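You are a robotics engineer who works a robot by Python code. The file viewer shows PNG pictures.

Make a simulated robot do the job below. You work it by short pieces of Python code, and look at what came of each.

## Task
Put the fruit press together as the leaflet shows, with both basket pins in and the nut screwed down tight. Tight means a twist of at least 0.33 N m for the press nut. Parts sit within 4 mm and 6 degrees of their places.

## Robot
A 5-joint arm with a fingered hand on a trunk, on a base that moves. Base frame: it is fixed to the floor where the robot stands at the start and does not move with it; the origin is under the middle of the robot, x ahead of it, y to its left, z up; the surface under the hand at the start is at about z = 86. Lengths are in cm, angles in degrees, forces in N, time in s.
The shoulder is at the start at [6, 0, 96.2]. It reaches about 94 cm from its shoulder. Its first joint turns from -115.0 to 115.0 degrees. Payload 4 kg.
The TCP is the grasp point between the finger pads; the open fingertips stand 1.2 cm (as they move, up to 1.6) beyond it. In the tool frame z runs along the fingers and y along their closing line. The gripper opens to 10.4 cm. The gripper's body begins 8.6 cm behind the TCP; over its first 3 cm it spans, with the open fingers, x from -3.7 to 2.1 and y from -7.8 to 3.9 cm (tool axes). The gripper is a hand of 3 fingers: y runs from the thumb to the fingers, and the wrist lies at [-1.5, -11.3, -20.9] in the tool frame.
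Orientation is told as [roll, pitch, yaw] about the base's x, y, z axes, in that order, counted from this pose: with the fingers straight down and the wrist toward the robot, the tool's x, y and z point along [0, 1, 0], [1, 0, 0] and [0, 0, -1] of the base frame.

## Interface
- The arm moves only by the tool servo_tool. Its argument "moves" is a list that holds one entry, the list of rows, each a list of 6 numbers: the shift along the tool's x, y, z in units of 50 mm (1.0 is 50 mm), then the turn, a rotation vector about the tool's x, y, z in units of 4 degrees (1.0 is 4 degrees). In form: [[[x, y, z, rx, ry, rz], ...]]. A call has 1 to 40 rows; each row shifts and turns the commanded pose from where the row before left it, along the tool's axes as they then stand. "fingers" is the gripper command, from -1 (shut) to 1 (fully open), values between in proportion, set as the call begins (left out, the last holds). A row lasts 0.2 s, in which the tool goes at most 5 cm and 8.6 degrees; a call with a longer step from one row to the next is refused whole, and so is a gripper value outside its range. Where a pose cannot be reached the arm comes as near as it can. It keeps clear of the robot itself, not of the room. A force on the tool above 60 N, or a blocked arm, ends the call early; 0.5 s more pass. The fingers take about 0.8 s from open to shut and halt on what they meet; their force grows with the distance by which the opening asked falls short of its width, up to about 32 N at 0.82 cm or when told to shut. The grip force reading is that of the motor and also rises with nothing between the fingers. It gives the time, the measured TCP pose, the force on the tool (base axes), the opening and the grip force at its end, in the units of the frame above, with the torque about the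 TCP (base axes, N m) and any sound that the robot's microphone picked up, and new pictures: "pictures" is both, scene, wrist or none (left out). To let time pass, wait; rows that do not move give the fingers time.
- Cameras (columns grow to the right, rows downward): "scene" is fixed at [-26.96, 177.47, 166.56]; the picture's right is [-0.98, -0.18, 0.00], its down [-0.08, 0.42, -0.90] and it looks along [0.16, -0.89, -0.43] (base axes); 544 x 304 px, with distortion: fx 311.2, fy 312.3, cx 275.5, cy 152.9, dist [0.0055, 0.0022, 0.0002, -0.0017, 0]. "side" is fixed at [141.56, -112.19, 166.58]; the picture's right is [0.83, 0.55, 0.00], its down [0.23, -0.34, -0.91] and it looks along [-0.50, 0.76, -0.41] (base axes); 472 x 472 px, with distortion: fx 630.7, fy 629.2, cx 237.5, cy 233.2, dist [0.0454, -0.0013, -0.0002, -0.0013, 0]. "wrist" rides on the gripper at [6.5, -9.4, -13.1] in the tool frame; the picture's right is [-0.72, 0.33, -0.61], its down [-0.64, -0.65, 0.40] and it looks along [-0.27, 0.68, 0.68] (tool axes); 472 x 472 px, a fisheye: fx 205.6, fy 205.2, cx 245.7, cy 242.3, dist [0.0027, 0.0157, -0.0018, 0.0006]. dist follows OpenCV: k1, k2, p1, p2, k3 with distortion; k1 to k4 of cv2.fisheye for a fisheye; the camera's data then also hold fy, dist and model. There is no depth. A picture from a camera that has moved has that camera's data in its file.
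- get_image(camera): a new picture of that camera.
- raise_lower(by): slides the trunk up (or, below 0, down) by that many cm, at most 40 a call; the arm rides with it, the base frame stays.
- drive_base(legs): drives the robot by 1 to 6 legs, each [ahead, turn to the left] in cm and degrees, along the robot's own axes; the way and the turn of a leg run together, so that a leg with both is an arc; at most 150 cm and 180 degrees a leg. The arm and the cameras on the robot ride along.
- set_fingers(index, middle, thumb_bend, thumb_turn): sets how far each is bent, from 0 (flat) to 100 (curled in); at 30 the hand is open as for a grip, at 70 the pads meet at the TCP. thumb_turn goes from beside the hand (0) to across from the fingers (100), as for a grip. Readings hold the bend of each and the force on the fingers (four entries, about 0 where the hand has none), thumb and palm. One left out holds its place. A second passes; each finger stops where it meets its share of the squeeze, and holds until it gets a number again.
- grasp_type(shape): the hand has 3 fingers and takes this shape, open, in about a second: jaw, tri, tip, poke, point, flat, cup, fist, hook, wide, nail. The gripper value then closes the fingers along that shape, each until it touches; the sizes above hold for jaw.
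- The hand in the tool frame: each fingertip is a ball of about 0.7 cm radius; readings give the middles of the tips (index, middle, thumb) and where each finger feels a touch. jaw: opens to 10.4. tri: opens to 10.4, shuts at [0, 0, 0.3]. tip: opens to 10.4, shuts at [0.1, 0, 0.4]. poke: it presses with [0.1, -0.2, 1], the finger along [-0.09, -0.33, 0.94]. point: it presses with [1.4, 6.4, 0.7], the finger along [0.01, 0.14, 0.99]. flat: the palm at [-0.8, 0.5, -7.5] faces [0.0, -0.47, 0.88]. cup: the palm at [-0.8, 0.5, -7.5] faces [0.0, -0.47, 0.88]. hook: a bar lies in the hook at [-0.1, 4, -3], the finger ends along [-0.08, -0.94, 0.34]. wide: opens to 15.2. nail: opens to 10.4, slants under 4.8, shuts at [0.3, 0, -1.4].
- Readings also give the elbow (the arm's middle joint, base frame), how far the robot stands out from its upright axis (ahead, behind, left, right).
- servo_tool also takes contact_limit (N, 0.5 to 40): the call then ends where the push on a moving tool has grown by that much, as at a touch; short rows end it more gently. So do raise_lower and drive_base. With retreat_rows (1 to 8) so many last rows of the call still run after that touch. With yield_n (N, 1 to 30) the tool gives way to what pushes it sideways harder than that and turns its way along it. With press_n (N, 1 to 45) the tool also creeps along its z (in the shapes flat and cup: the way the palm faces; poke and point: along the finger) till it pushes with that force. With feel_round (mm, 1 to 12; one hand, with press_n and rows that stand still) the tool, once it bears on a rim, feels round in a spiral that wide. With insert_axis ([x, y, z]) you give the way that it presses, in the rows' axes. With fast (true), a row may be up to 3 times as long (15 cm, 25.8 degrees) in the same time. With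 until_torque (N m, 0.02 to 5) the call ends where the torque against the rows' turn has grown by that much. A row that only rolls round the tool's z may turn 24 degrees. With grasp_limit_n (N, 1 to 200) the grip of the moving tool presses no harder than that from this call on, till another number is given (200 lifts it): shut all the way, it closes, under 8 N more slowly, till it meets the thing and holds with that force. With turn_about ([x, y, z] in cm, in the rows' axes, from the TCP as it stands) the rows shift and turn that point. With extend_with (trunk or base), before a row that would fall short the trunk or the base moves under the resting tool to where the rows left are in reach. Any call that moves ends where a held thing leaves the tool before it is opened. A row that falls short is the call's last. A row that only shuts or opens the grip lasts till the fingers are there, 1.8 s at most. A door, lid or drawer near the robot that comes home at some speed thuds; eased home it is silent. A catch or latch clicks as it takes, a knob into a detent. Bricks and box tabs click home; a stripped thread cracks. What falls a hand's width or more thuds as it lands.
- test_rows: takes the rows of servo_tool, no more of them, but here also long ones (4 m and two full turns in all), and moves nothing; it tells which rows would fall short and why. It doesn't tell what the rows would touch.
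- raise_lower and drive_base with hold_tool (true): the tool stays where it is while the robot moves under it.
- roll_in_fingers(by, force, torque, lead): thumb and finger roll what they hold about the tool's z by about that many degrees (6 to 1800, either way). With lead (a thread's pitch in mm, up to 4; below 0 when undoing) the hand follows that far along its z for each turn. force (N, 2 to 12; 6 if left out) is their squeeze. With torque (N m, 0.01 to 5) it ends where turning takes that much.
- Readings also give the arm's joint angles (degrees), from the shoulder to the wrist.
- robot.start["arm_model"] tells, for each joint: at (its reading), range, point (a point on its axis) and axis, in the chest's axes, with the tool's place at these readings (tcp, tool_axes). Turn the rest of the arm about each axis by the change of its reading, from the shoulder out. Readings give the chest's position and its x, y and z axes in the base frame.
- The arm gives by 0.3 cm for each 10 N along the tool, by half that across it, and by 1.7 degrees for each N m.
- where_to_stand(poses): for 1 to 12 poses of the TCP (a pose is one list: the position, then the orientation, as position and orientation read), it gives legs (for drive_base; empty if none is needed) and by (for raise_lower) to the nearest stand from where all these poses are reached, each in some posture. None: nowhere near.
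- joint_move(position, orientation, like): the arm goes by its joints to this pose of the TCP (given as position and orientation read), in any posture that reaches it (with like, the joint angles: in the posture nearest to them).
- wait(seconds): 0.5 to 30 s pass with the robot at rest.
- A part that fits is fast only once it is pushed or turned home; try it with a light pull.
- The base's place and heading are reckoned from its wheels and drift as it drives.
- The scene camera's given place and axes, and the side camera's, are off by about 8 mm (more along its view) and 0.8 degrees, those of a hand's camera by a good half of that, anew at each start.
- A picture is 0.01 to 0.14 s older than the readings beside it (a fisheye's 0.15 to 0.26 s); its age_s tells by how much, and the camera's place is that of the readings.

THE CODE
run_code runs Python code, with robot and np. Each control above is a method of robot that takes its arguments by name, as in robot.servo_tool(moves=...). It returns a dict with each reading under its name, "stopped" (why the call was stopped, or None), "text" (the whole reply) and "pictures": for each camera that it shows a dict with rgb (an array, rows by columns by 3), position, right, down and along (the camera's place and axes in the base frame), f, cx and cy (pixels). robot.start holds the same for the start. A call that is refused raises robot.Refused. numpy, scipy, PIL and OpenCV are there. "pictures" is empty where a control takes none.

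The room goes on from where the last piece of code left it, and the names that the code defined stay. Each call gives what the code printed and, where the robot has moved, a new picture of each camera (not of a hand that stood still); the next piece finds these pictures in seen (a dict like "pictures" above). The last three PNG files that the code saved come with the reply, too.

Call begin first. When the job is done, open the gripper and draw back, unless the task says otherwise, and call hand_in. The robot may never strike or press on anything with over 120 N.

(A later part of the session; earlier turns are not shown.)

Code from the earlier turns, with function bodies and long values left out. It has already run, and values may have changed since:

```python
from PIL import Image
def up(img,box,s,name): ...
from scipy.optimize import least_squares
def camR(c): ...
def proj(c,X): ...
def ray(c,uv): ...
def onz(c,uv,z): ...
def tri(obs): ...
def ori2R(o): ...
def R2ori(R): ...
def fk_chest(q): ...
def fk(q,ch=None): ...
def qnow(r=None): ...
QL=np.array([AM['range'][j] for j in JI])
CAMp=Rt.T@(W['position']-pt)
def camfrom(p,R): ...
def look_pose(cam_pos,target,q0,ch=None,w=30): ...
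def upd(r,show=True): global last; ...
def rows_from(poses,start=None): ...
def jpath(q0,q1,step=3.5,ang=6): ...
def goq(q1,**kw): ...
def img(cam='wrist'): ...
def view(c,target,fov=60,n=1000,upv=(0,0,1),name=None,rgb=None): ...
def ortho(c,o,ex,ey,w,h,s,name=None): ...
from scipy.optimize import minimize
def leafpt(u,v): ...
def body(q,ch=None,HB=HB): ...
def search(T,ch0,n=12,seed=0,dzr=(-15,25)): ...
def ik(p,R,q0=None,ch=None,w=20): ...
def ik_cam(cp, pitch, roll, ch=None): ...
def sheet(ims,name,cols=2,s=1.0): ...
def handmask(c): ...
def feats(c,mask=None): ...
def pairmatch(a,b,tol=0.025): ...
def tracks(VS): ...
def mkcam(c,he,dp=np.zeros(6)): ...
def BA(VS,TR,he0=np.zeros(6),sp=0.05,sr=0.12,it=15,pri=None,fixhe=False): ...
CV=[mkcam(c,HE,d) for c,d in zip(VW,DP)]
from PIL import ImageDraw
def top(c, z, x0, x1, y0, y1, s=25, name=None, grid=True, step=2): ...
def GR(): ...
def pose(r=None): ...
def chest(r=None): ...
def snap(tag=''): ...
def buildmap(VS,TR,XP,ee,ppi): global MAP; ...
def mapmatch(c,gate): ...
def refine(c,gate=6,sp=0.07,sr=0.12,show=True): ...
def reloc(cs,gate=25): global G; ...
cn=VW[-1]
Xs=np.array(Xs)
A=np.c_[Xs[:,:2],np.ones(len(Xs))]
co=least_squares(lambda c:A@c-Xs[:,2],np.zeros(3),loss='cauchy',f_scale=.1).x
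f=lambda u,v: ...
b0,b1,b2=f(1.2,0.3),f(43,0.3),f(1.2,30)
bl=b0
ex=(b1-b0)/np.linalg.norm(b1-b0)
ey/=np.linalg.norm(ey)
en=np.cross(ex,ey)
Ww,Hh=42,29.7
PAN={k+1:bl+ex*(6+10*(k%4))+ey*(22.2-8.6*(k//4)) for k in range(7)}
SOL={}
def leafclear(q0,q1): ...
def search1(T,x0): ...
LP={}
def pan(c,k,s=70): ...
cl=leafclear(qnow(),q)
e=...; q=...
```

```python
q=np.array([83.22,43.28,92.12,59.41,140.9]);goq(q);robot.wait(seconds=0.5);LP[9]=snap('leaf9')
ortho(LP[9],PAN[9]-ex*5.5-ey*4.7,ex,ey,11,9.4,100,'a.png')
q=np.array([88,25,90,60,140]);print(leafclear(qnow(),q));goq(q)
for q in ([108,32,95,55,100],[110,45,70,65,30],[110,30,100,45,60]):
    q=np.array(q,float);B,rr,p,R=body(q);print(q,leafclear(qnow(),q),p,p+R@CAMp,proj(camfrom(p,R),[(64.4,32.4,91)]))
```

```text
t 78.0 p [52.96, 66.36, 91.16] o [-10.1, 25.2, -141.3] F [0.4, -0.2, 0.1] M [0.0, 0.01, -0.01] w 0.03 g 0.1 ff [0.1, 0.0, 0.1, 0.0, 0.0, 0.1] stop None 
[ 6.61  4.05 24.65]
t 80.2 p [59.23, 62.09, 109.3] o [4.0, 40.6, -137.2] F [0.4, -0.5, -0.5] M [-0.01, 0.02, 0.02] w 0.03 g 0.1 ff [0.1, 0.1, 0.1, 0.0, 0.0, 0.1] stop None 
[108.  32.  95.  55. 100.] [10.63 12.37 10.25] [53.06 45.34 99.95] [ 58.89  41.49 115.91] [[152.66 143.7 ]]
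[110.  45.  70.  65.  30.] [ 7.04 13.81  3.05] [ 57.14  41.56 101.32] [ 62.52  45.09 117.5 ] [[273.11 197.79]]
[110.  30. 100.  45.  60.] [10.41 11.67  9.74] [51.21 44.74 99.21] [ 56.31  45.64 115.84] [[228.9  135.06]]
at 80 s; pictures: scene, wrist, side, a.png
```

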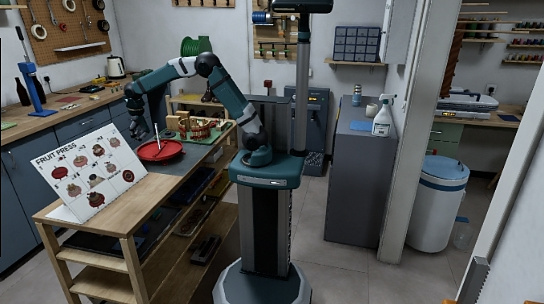

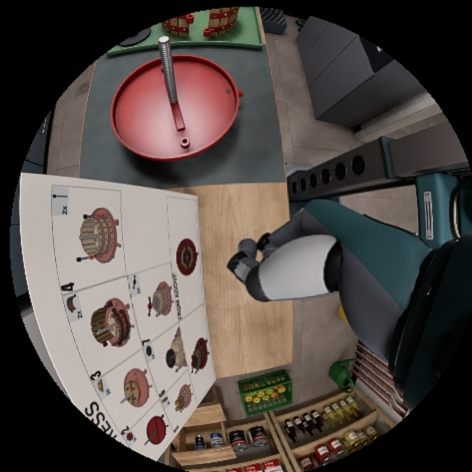

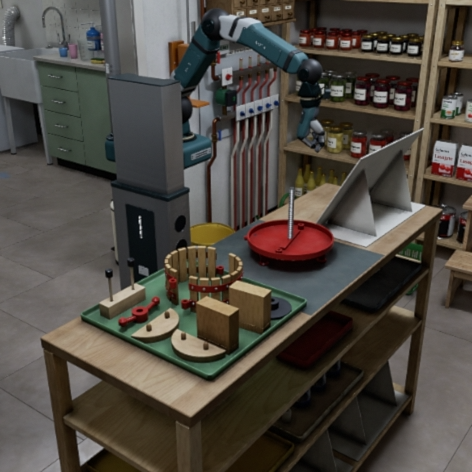

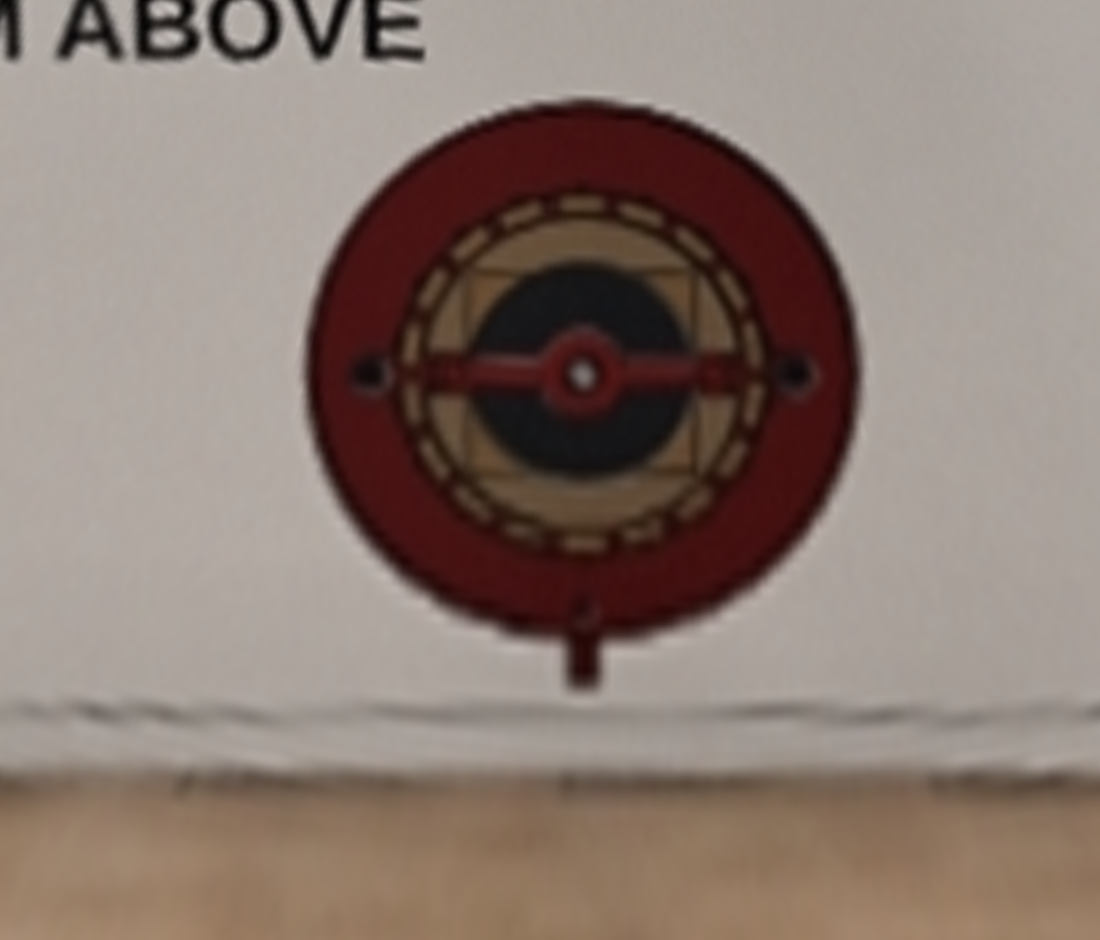

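```python
robot.wait(seconds=0.5);c0=snap('press')
goq([108,32,95,55,100]);robot.wait(seconds=0.5);c1=snap('press')
goq([110,30,100,45,60]);robot.wait(seconds=0.5);c2=snap('press')
reloc([c0,c1,c2]);
goq([86,0,85,60,0])
r=upd(robot.drive_base(legs=[[-40,0]]));print(r['robot x, y, heading'])
view(c1,(64.4,32.4,95),70,1000,name='a.png');view(LP[4],(64.4,32.4,95),60,1000,name='b.png');
```

```text
t 82.3 p [52.82, 45.51, 99.85] o [-2.3, 36.7, -121.6] F [0.0, -1.3, -0.4] M [-0.01, -0.02, -0.02] w 0.03 g 0.1 ff [0.1, 0.1, 0.1, 0.0, 0.0, 0.0] stop None 
t 84.5 p [51.05, 45.42, 99.42] o [5.0, 34.6, -78.6] F [0.2, -0.1, -0.7] M [0.02, 0.02, 0.0] w 0.03 g 0.0 ff [0.0, 0.0, 0.0, 0.0, 0.0, 0.1] stop None 
reloc n 49 inl 23 med 1.1 G [ 0.05 -0.1 ] -0.06 tcp shift [-0.04  0.34  0.  ]
t 89.1 p [51.24, 64.52, 134.53] o [0.2, 2.1, 2.1] F [0.3, 0.2, 0.2] M [0.01, 0.03, 0.02] w 0.03 g 0.0 ff [0.1, 0.0, 0.1, 0.1, 0.1, 0.0] stop None 
t 91.7 p [49.95, 24.17, 134.5] o [0.1, 1.9, 2.0] F [0.1, -0.2, -0.6] M [0.0, -0.02, 0.03] w 0.03 g 0.0 ff [0.1, 0.0, 0.0, 0.0, 0.0, 0.0] stop None 
[0.54, 14.28, 87.7]
at 92 s; pictures: scene, wrist, side, a.png, b.png
```

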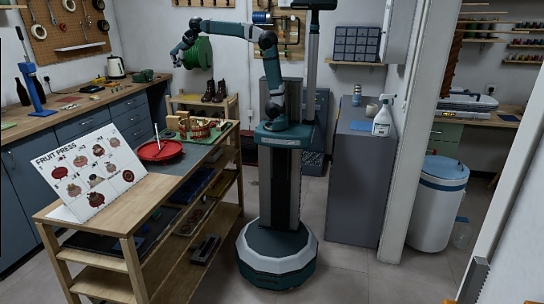

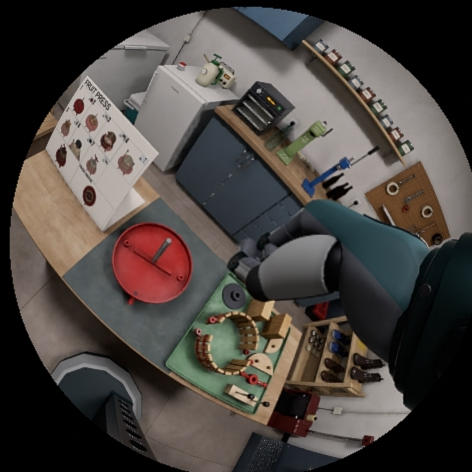

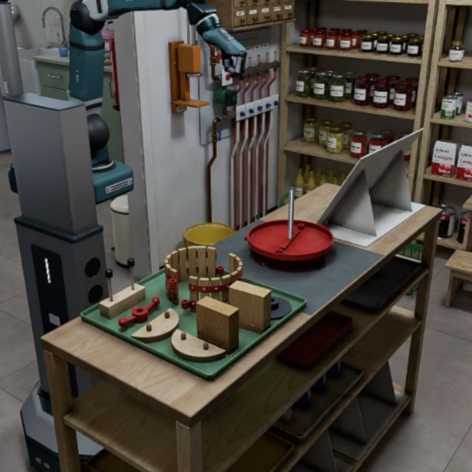

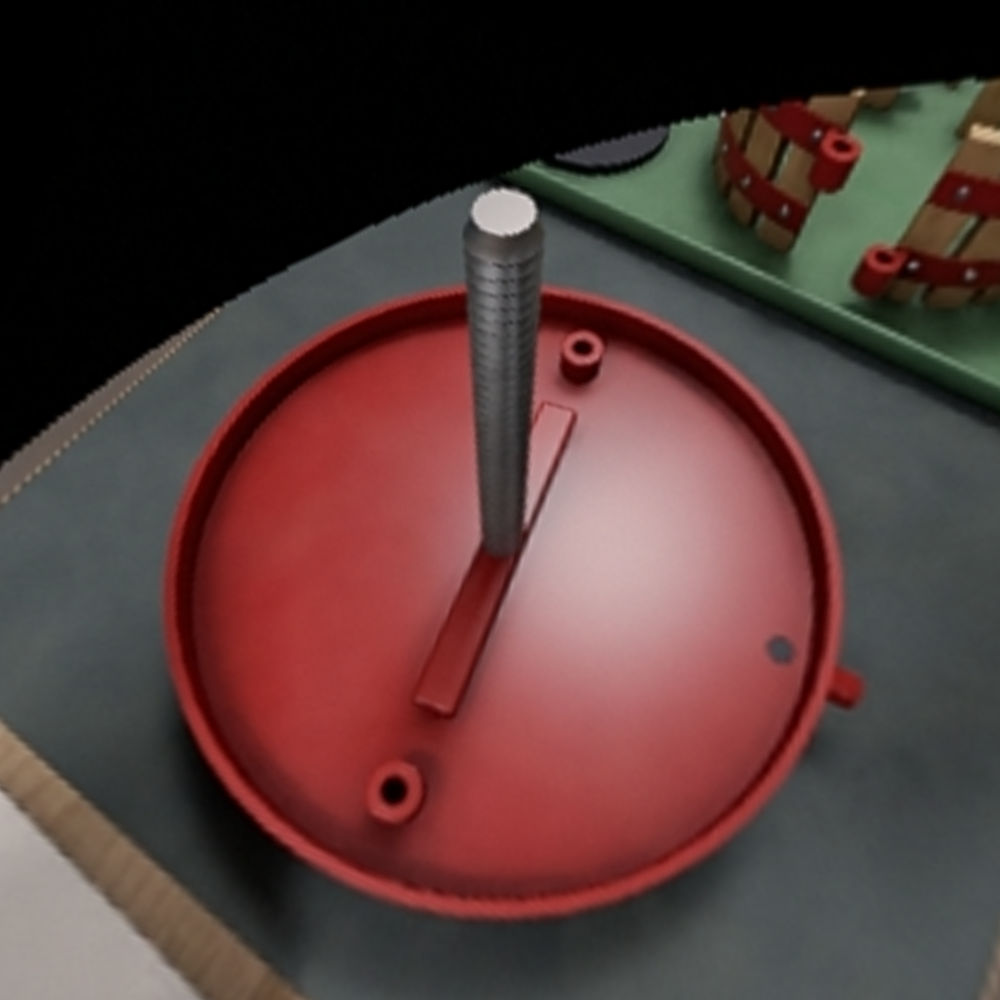

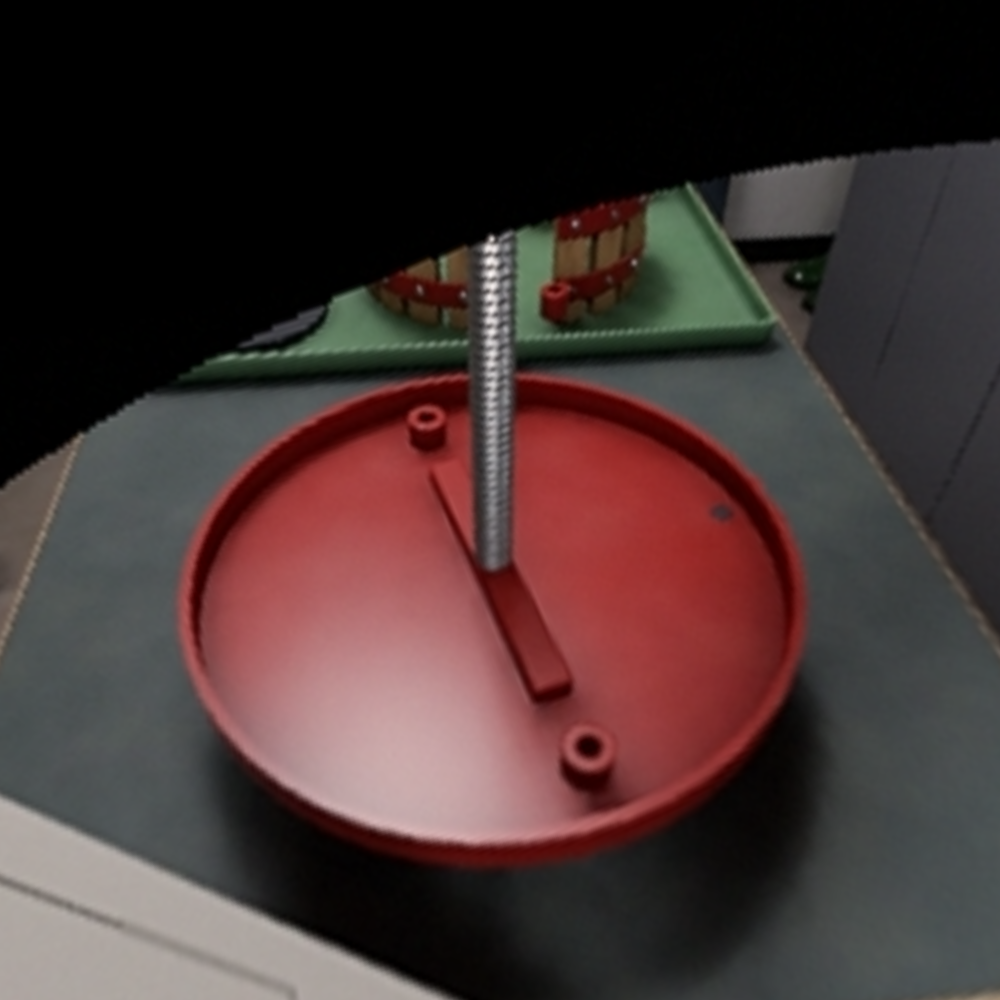

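```python
from scipy.ndimage import map_coordinates,gaussian_filter
def circ(c,r,n=40,a0=0,a1=360):
    a=np.radians(np.linspace(a0,a1,n,endpoint=(a1-a0)<360));c=np.array(c,float)
    return c+r*np.c_[np.cos(a),np.sin(a),0*a],np.c_[-np.sin(a),np.cos(a),0*a]
def seg(a,b,n=12,m=0.1):
    a=np.array(a,float);b=np.array(b,float);s=np.linspace(m,1-m,n)[:,None];d=(b-a)/np.linalg.norm(b-a)
    return a+(b-a)*s,np.tile(d,(n,1))
def cylsil(c,xy,r,z0,z1,n=10):
    d=np.array(xy)-np.array(c['position'])[:2];L=np.linalg.norm(d);d/=L;s=min(r/L,.99);o=[]
    for sg in(-1,1):
        p=np.array(xy)+r*(sg*np.array([-d[1],d[0]])*np.sqrt(1-s*s)-d*s);o.append(seg([*p,z0],[*p,z1],n,0.05))
    return o
def sphsil(c,X,r,n=16):
    d=np.array(X)-c['position'];d/=np.linalg.norm(d);u=np.cross(d,[0.3,0.1,1]);u/=np.linalg.norm(u);v=np.cross(d,u);a=np.linspace(0,2*np.pi,n,endpoint=False)[:,None]
    return np.array(X)+r*(u*np.cos(a)+v*np.sin(a)),-u*np.sin(a)+v*np.cos(a)
def cat(L): return np.vstack([l[0] for l in L]),np.vstack([l[1] for l in L])
def edgefind(c,X,T,rng,mask=True,thr=4):
    u=proj(c,X);t=proj(c,X+T*0.05)-u;t/=np.linalg.norm(t,axis=1)[:,None]+1e-12;n=np.c_[-t[:,1],t[:,0]]
    s=np.arange(-rng-0.75,rng+0.76,0.25);im=np.sqrt(c['rgb'].astype(float)*255)*0+c['rgb'].astype(float)
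    pr=0
    for k in(-0.8,0,0.8):
        Pp=u[:,None]+n[:,None]*s[None,:,None]+t[:,None]*k
        pr=pr+np.stack([map_coordinates(im[...,ch],[Pp[...,1],Pp[...,0]],order=3,mode='nearest') for ch in range(3)],-1)/3
    g=np.linalg.norm(pr[:,4:]-pr[:,:-4],axis=2);ss=s[2:-2]
    gw=g*np.exp(-0.5*(ss/(rng*1.0))**2)
    ism=np.zeros_like(g,bool);ism[:,1:-1]=(g[:,1:-1]>=g[:,:-2])&(g[:,1:-1]>=g[:,2:])
    gw=gw*ism;j=np.clip(gw.argmax(1),1,len(ss)-2);i=np.arange(len(j))
    a,b,d=g[i,j-1],g[i,j],g[i,j+1];off=ss[j]+0.25*np.clip(0.5*(a-d)/(a-2*b+d-1e-9),-1,1)
    ok=(gw.max(1)>thr)&(np.hypot(u[:,0]-245,u[:,1]-242)<230 if c['model']=='fisheye' else True)
    if mask and c['model']=='fisheye':
        m=handmask(c);ok&=m[np.clip(u[:,1].astype(int),0,471),np.clip(u[:,0].astype(int),0,471)]>0
    return u+n*off[:,None],n,ok,b
def fit(model,x0,cams,rngs=(3,2,1.5,1.2),sig=None,mask=True,show=True):
    x=np.array(x0,float);x0=x.copy();sig=np.ones(len(x))*2 if sig is None else np.array(sig,float)
    for rng in rngs:
        ob=[edgefind(c,*cat(model(x,c)),rng,mask) for c in cams]
        def res(x): return np.concatenate([((proj(c,cat(model(x,c))[0])-o[0])*o[1]).sum(1)[o[2]] for c,o in zip(cams,ob)])
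        def f(x):
            r=res(x);cc=rng/4;return np.r_[np.sign(r)*cc*np.sqrt(np.log1p((r/cc)**2))/0.5,(x-x0)/sig]
        s=least_squares(f,x,diff_step=None,x_scale=sig);x=s.x
    r=res(x)
    if show: print('fit',x,'n',len(r),'med',np.median(np.abs(r)).round(2))
    return x
def overlay(c,L,target,half=8,n=500,upv=None,col=(0,255,255)):
    d=np.linalg.norm(np.array(target)-c['position'])
    if upv is None: upv=(0,0,1) if abs(target[2]-c['position'][2])/d<0.85 else (1,0,0)
    v=view(c,target,2*np.degrees(np.arctan(half/d)),n,upv);im=Image.fromarray(v['rgb']);dr=ImageDraw.Draw(im)
    if L:
        for u in proj(v,cat(L)[0]): dr.rectangle([u[0]-.6,u[1]-.6,u[0]+.6,u[1]+.6],fill=col)
    return im
def R2(a): a=np.radians(a);return np.array([[np.cos(a),-np.sin(a),0],[np.sin(a),np.cos(a),0],[0,0,1]])
def m_press(x,c):
    cx,cy,yaw,zr,ro,zs,ds,rs,rh,zt,rt,rsp,zb,lb,wb=x;C=np.array([cx,cy,0]);R=R2(yaw);L=[]
    L.append(circ(C+[0,0,zr],ro,80))
    for sg in(-1,1):
        L+=[circ(C+R@[0,sg*ds,zs],rs,16),circ(C+R@[0,sg*ds,zs],rh,12)]
        L+=[seg(C+R@[sg*wb,-lb,zb],C+R@[sg*wb,lb,zb],20),seg(C+R@[-wb,sg*lb,zb],C+R@[wb,sg*lb,zb],4,.2)]
    L+=[circ(C+[0,0,zt],rt,20)]+cylsil(c,[cx,cy],rsp,94,105,14)
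    return L
PC=[CV[0],CV[1],CV[2],CV[7],CV[4]]
xp=fit(m_press,[64.4,32.4,9.5,92.3,12.1,91.8,9.35,.8,.35,107,.55,.7,91.3,6.6,.7],PC,rngs=(4,3,2,1.5,1.2),sig=[1,1,3,1,.5,1,.3,.1,.1,1,.1,.1,1,.3,.1])
sheet([overlay(c,m_press(xp,c),(64.4,32.4,96),14,700) for c in (CV[0],CV[1],c1,LP[4])],'a.png')
```

```text
fit [ 64.4   32.19   9.67  91.89  11.78  91.77   9.41   0.39   0.38 106.53   0.6    0.77  91.47   6.61   0.77] n 893 med 0.24
at 92 s; pictures: a.png
```

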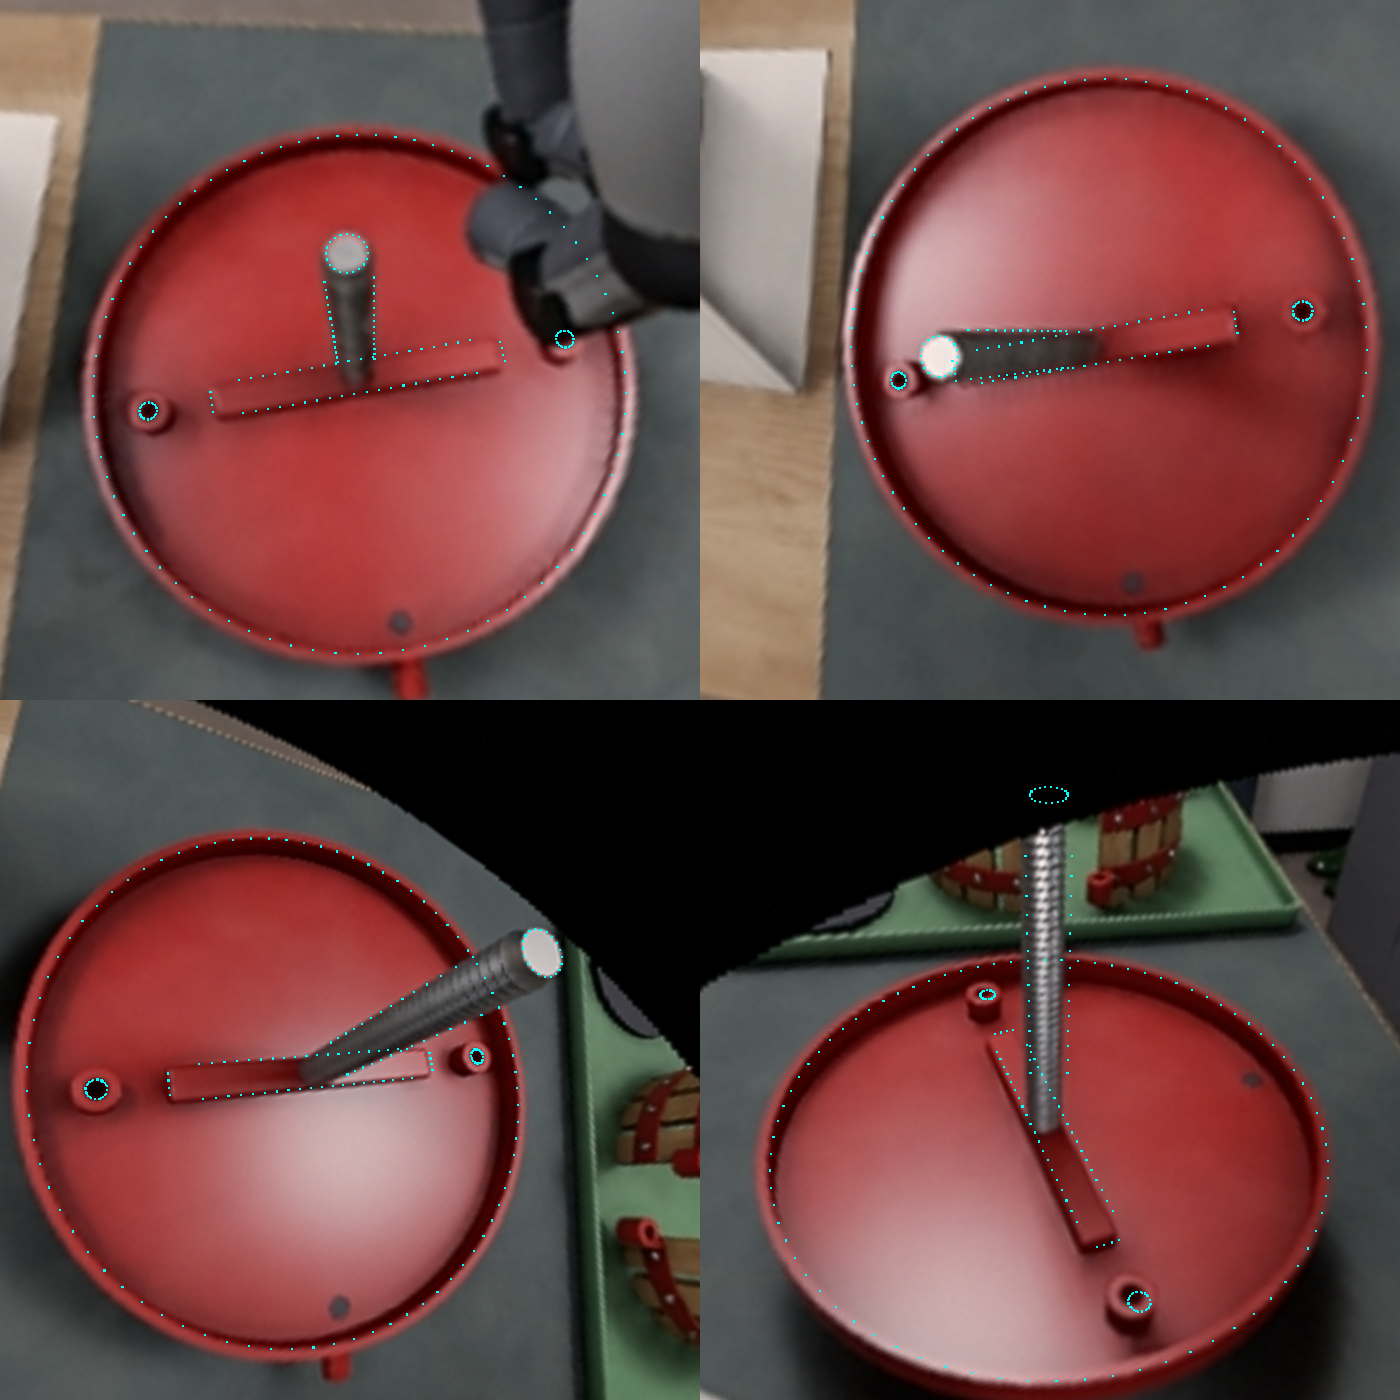

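```python
PCX=np.array([64.40,32.19,0]);PY=9.67
xd=fit(lambda x,c:[circ(x[:3],x[3],16)],[53.9,30.3,90.6,.45],[CV[0],CV[1],CV[2],c1,c2,c0],sig=[1,1,1,.1])
def m_plate(x,c):
    # origin = centre of the arc; local +x toward the arc
    cx,cy,yaw,zt,r,e,dx,dy,zd,rd=x;C=np.array([cx,cy,0]);R=R2(yaw);h=np.sqrt(r*r-e*e);a=np.degrees(np.arccos(e/r))-3
    L=[circ(C+[0,0,zt],r,40,yaw-a,yaw+a),seg(C+R@[e,-h,zt],C+R@[e,h,zt],24,.04)]
    for sg in(-1,1): L+=[circ(C+R@[dx,sg*dy,zd],rd,10)]+cylsil(c,(C+R@[dx,sg*dy,0])[:2],.5,zt+.2,zd-.4,3)
    return L
TC=CV[2:8]
xa=fit(m_plate,[56.1,-19.3,0,87.7,7,.75,2.7,3.2,89,.4],[CV[3],CV[4],CV[5],CV[6],CV[7]],rngs=(4,3,2,1.5,1.2),sig=[1,1,3,1,.3,.1,.3,.3,.5,.1])
xb=fit(m_plate,[70.6,-18.2,-92,87.7,7,.75,2.7,3.2,89,.4],[CV[3],CV[4],CV[5],CV[6]],rngs=(4,3,2,1.5,1.2),sig=[1,1,3,1,.3,.1,.3,.3,.5,.1])
def rect(C,yaw,a,b,z,n=10):
    R=R2(yaw);C=np.array([C[0],C[1],0]);P=[C+R@[sx*a,sy*b,z] for sx,sy in((1,1),(-1,1),(-1,-1),(1,-1))]
    return [seg(P[i],P[(i+1)%4],n) for i in range(4)],P
def m_block(x,c):
    cx,cy,yaw,zt,a,b=x;L,Pp=rect((cx,cy),yaw,a,b,zt)
    d=[np.linalg.norm((p-c['position'])[:2]) for p in Pp]
    for k in np.argsort(d)[:3]: L.append(seg(Pp[k],Pp[k]-[0,0,8],8))
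    return L
xk1=fit(m_block,[75.2,-6.6,-1,96,4.5,1.7],[CV[3],CV[4],CV[5],CV[6],CV[7],CV[2]],rngs=(5,4,3,2,1.5,1.2),sig=[1,1,3,1,.3,.3])
xk2=fit(m_block,[73.3,-16.3,-1,96,4.5,1.7],[CV[4],CV[5],CV[6],CV[7],CV[2]],rngs=(5,4,3,2,1.5,1.2),sig=[1,1,3,1,.3,.3])
def m_disc(x,c):
    cx,cy,z1,r1,z2,r2,r3=x;return [circ((cx,cy,z1),r1,50),circ((cx,cy,z2),r2,24),circ((cx,cy,z2),r3,16)]
xs=fit(m_disc,[75.6,2.5,87,5,88.8,1.8,.85],[CV[0],CV[1],CV[3],CV[4],CV[7],CV[2]],rngs=(4,3,2,1.5,1.2),sig=[1,1,1,.3,1,.3,.2])
Lall=lambda c:m_plate(xa,c)+m_plate(xb,c)+m_block(xk1,c)+m_block(xk2,c)+m_disc(xs,c)
sheet([overlay(c,Lall(c),(68,-11,89),17,750) for c in (CV[4],CV[5],CV[6],CV[7])],'a.png')
```

```text
fit [53.82 30.37 90.41  0.48] n 94 med 0.18
fit [ 55.78 -19.35   0.49  88.2    6.99   0.92   2.97   3.19  89.16   0.62] n 479 med 0.14
fit [ 70.71 -18.32 -94.07  88.26   6.93   0.89   2.94   3.2   88.82   0.63] n 322 med 0.15
fit [75.33 -6.5   2.46 96.34  4.48  1.8 ] n 336 med 0.17
fit [ 73.44 -16.67  -3.55  96.4    4.47   1.78] n 282 med 0.19
fit [75.57  2.61 86.79  5.08 88.86  1.78  0.88] n 378 med 0.25
at 92 s; pictures: a.png
```

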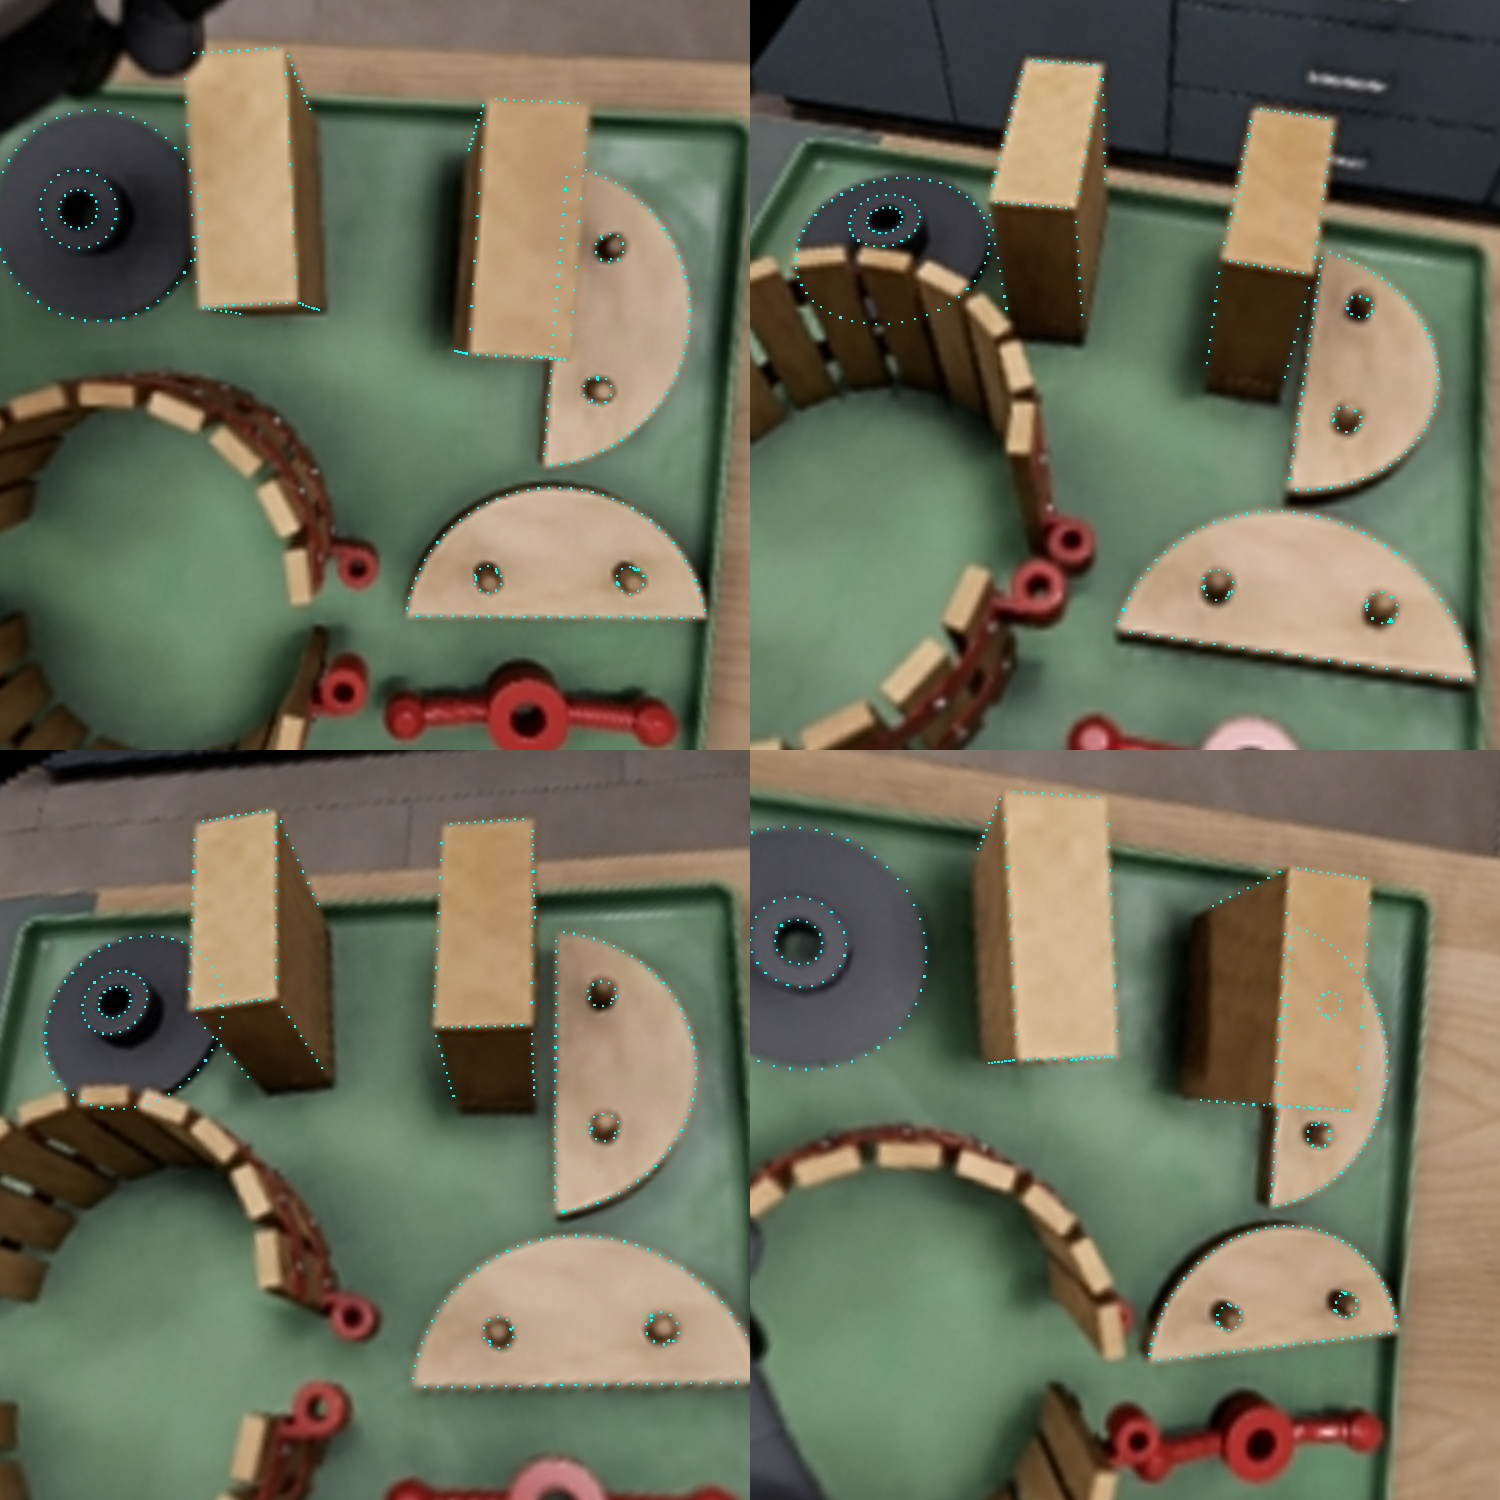

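```python
def m_bask(x,c):
    # origin = axis of the basket; local +x toward the arc; high lug at local +y?
    cx,cy,yaw,zt,r,da,w,t,dl,zh,zl,rh,ro=x;C=np.array([cx,cy,0]);R=R2(yaw);L=[]
    for k in range(-4,5):
        p=C+R2(yaw+k*da)@[r,0,0];Lr,_=rect(p,yaw+k*da,t,w,zt,3);L+=[Lr[0],Lr[2]];Lr,_=rect(p,yaw+k*da,t,w,zt,5);L+=[Lr[1],Lr[3]]
    for sg,z in((1,zh),(-1,zl)): L+=[circ(C+R@[0,sg*dl,z],rh,14),circ(C+R@[0,sg*dl,z],ro,14)]
    return L
def pick(c,z,x,y): return proj(c,(x,y,z))[0]
sheet([top(c,95.4,46,72,-13,13,28) for c in (CV[2],CV[3],CV[4],CV[6])],'a.png')
sheet([top(c,z,39,57,-27,-9,38,step=1) for c,z in ((CV[5],89),(CV[3],89),(CV[5],100),(CV[2],100))],'b.png')
```

```text
at 92 s; pictures: a.png, b.png
```

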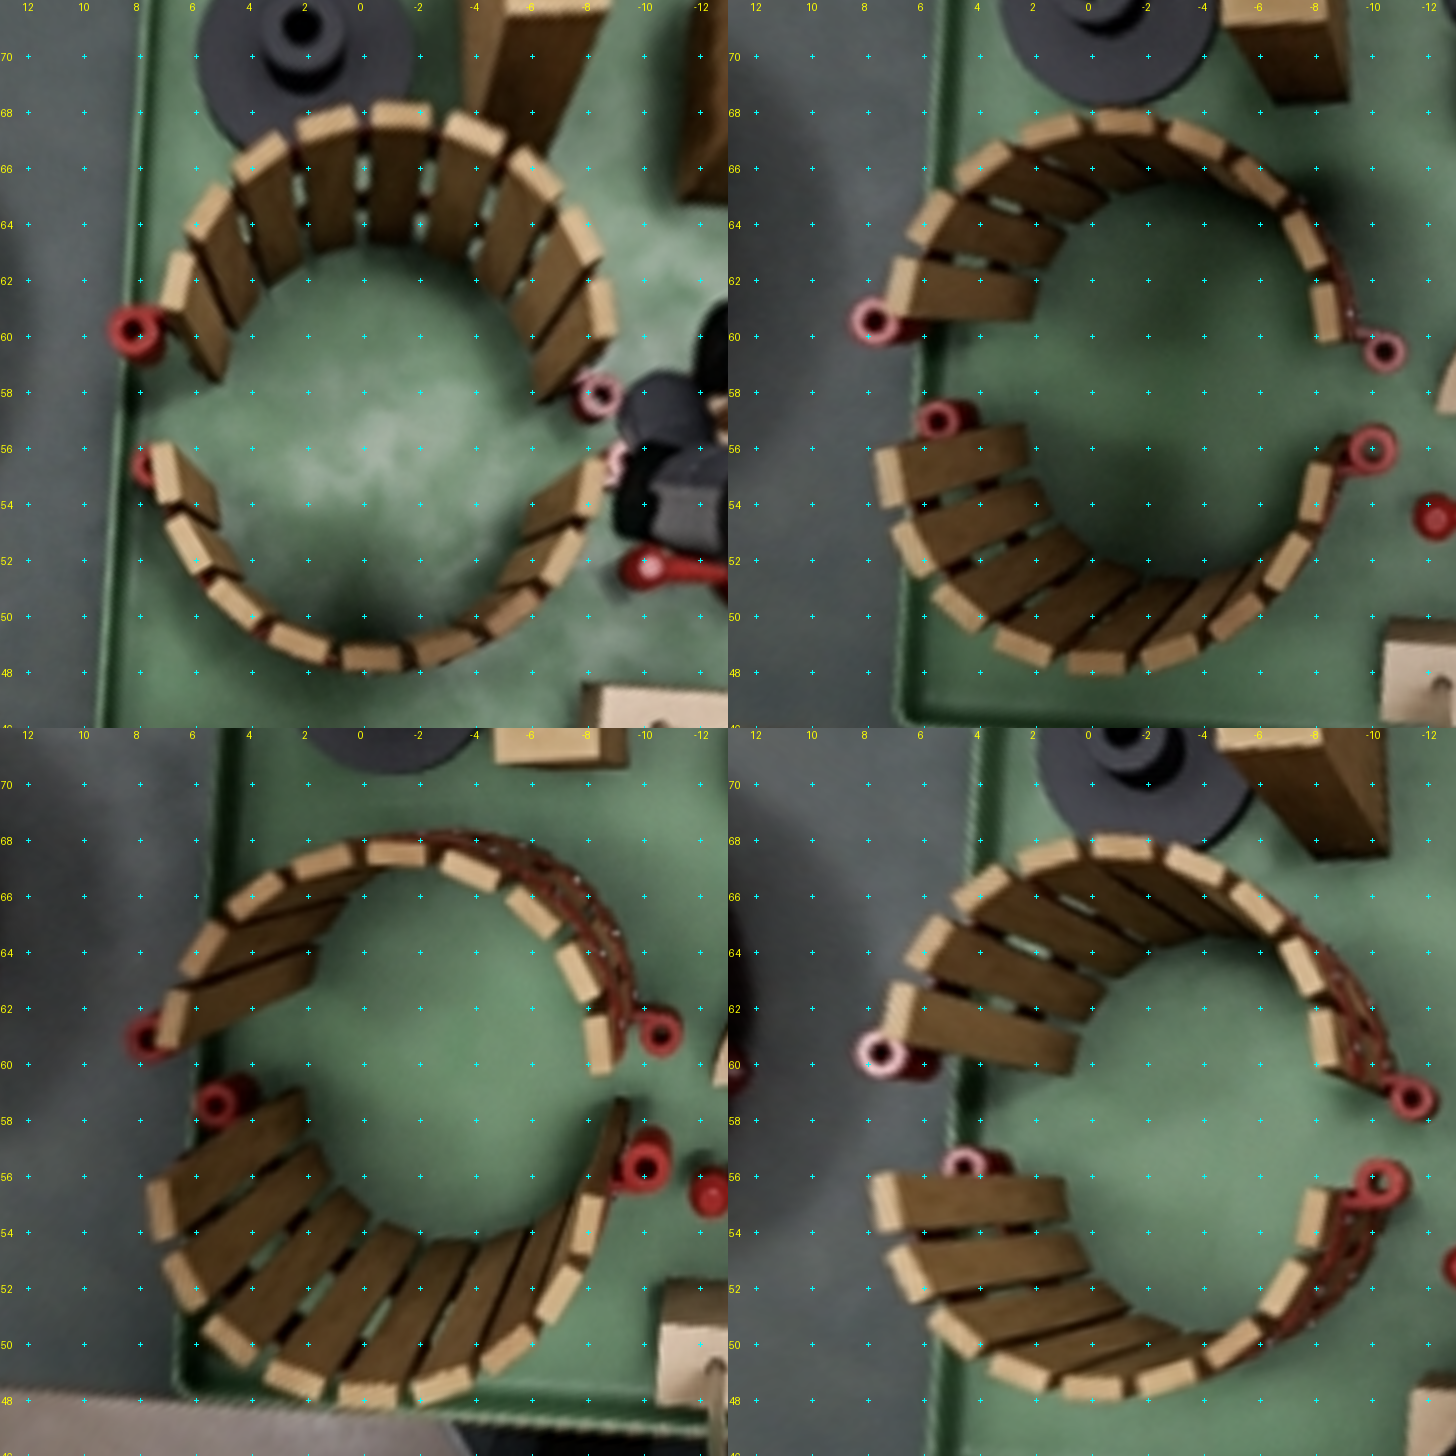

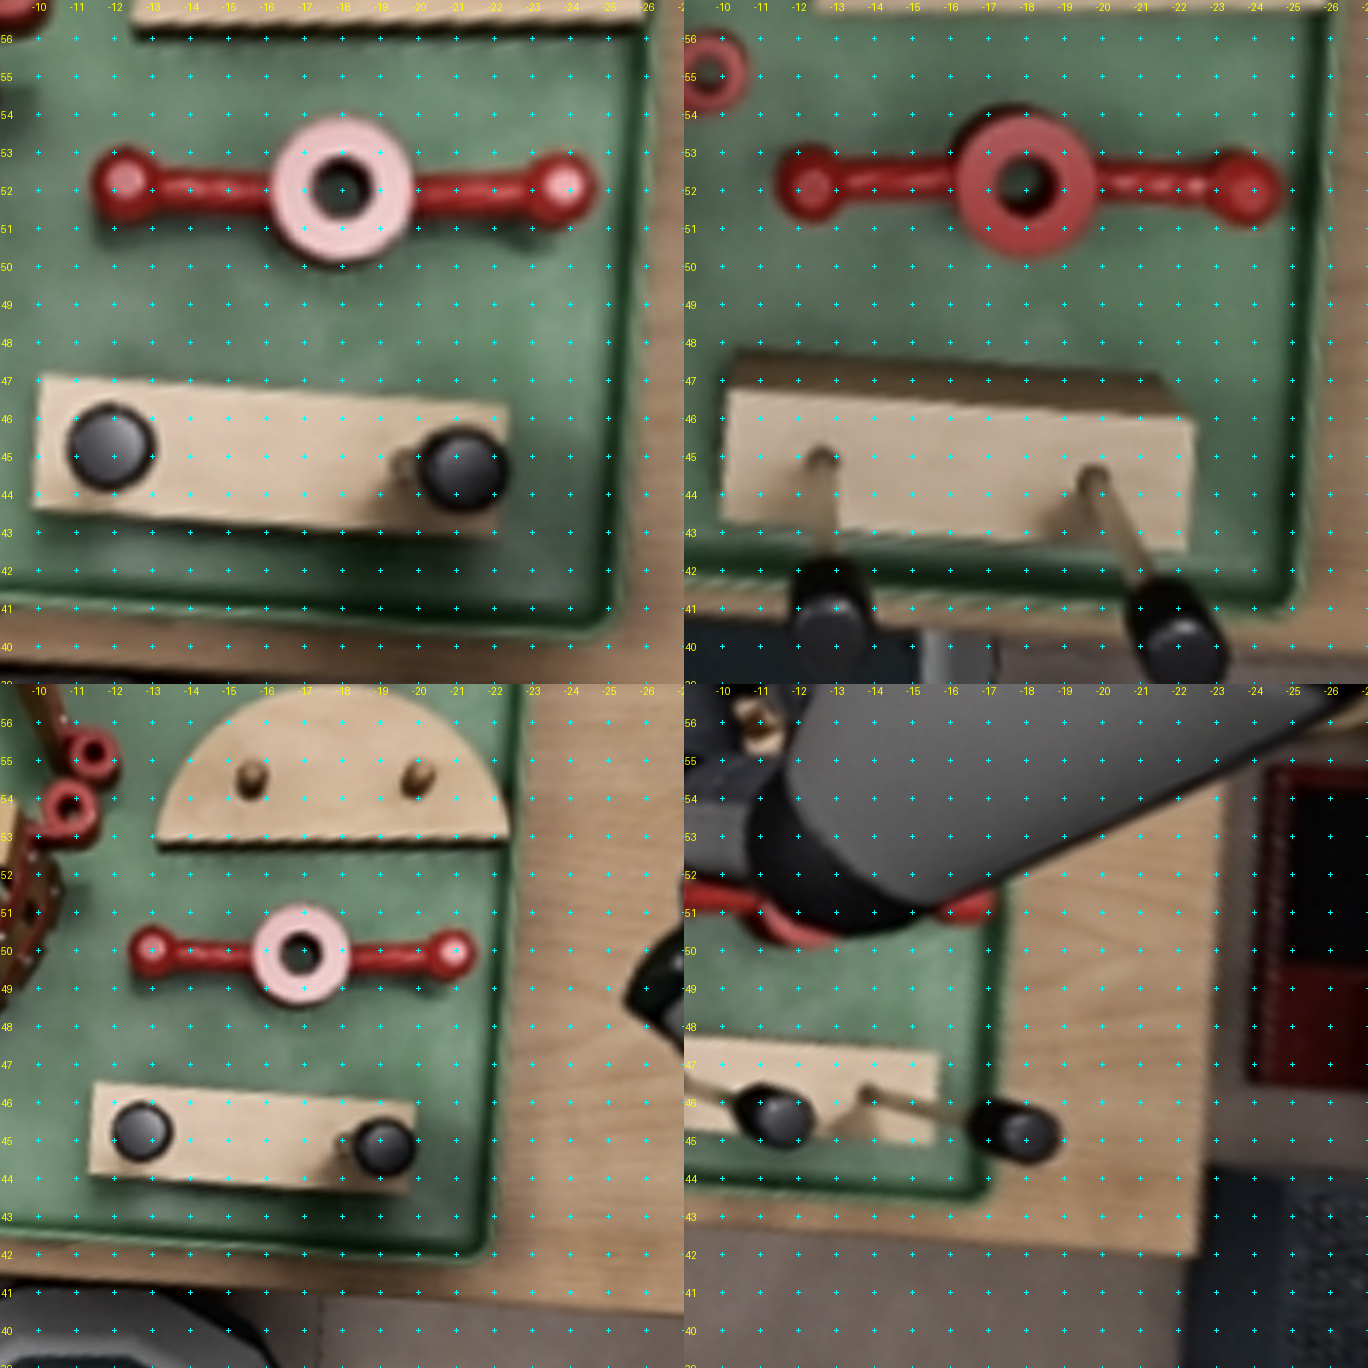

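```python
sg_b=[1,1,3,1,.3,1,.1,.05,.3,1,1,.05,.05]
xB1=fit(m_bask,[60.0,-0.9,-3.5,95.9,7.6,19.8,1,.4,9.4,94.5,90,.42,.9],[CV[i] for i in (2,3,4,5,6,7)],rngs=(3,2,1.5,1.2),sig=sg_b)
xB2=fit(m_bask,[56.1,-0.5,178.5,95.9,7.6,19.8,1,.4,9.4,94.5,90,.42,.9],[CV[i] for i in (2,3,4,5,6,7)],rngs=(3,2,1.5,1.2),sig=sg_b)
def m_nut(x,c):
    cx,cy,yaw,zt,ro,rh,lb,zb,rb=x;C=np.array([cx,cy,0]);R=R2(yaw)
    return [circ(C+[0,0,zt],ro,30),circ(C+[0,0,zt],rh,16)]+[sphsil(c,C+R@[0,s*lb,zb],rb) for s in(-1,1)]
xn=fit(m_nut,[52.1,-18,-1,88.8,1.85,.8,5.7,89.3,1],[CV[i] for i in (3,4,5,6,7)],sig=[1,1,3,1,.2,.1,.3,1,.2])
def m_pin(x,c):
    cx,cy,zt,r,hh,rs=x
    return [circ((cx,cy,zt),r,20)]+cylsil(c,(cx,cy),r,zt-hh,zt,4)+cylsil(c,(cx,cy),rs,91,zt-3,8)
xp1=fit(m_pin,[45.25,-12.6,98.5,.8,1.6,.3],[CV[i] for i in (2,3,4,5,7)],rngs=(5,4,3,2,1.5),sig=[1,1,1,.1,.1,.05])
xp2=fit(m_pin,[44.8,-19.5,98.5,.8,1.6,.3],[CV[i] for i in (2,3,4,5,7)],rngs=(5,4,3,2,1.5),sig=[1,1,1,.1,.1,.05])
xh=fit(lambda x,c:rect(x[:2],x[2],x[4],x[5],x[3])[0],[45,-16.1,-3.5,90,1.7,6],[CV[i] for i in (2,3,4,5,7)],sig=[1,1,3,1,.2,.2])
Lall=lambda c:m_bask(xB1,c)+m_bask(xB2,c)+m_nut(xn,c)+m_pin(xp1,c)+m_pin(xp2,c)
sheet([overlay(c,Lall(c),(54,-8,92),18,750) for c in (CV[2],CV[4],CV[5],CV[7])],'a.png')
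```

```text
fit [59.98 -0.83 -3.62 95.85  7.6  19.98  1.01  0.4   9.4  94.26 89.92  0.4   0.85] n 1031 med 0.15
fit [ 56.1   -0.55 177.99  95.83   7.61  20.     1.02   0.4    9.39  94.26  89.81   0.41   0.87] n 945 med 0.14
fit [ 52.09 -18.03  -0.72  88.82   1.85   0.82   5.69  88.82   0.98] n 376 med 0.15
fit [ 45.2  -12.6   98.08   0.85   1.6    0.34] n 139 med 0.3
fit [ 44.78 -19.55  98.07   0.85   1.6    0.35] n 136 med 0.22
fit [ 44.99 -16.09  -3.61  89.88   1.72   6.01] n 166 med 0.14
at 92 s; pictures: a.png
```

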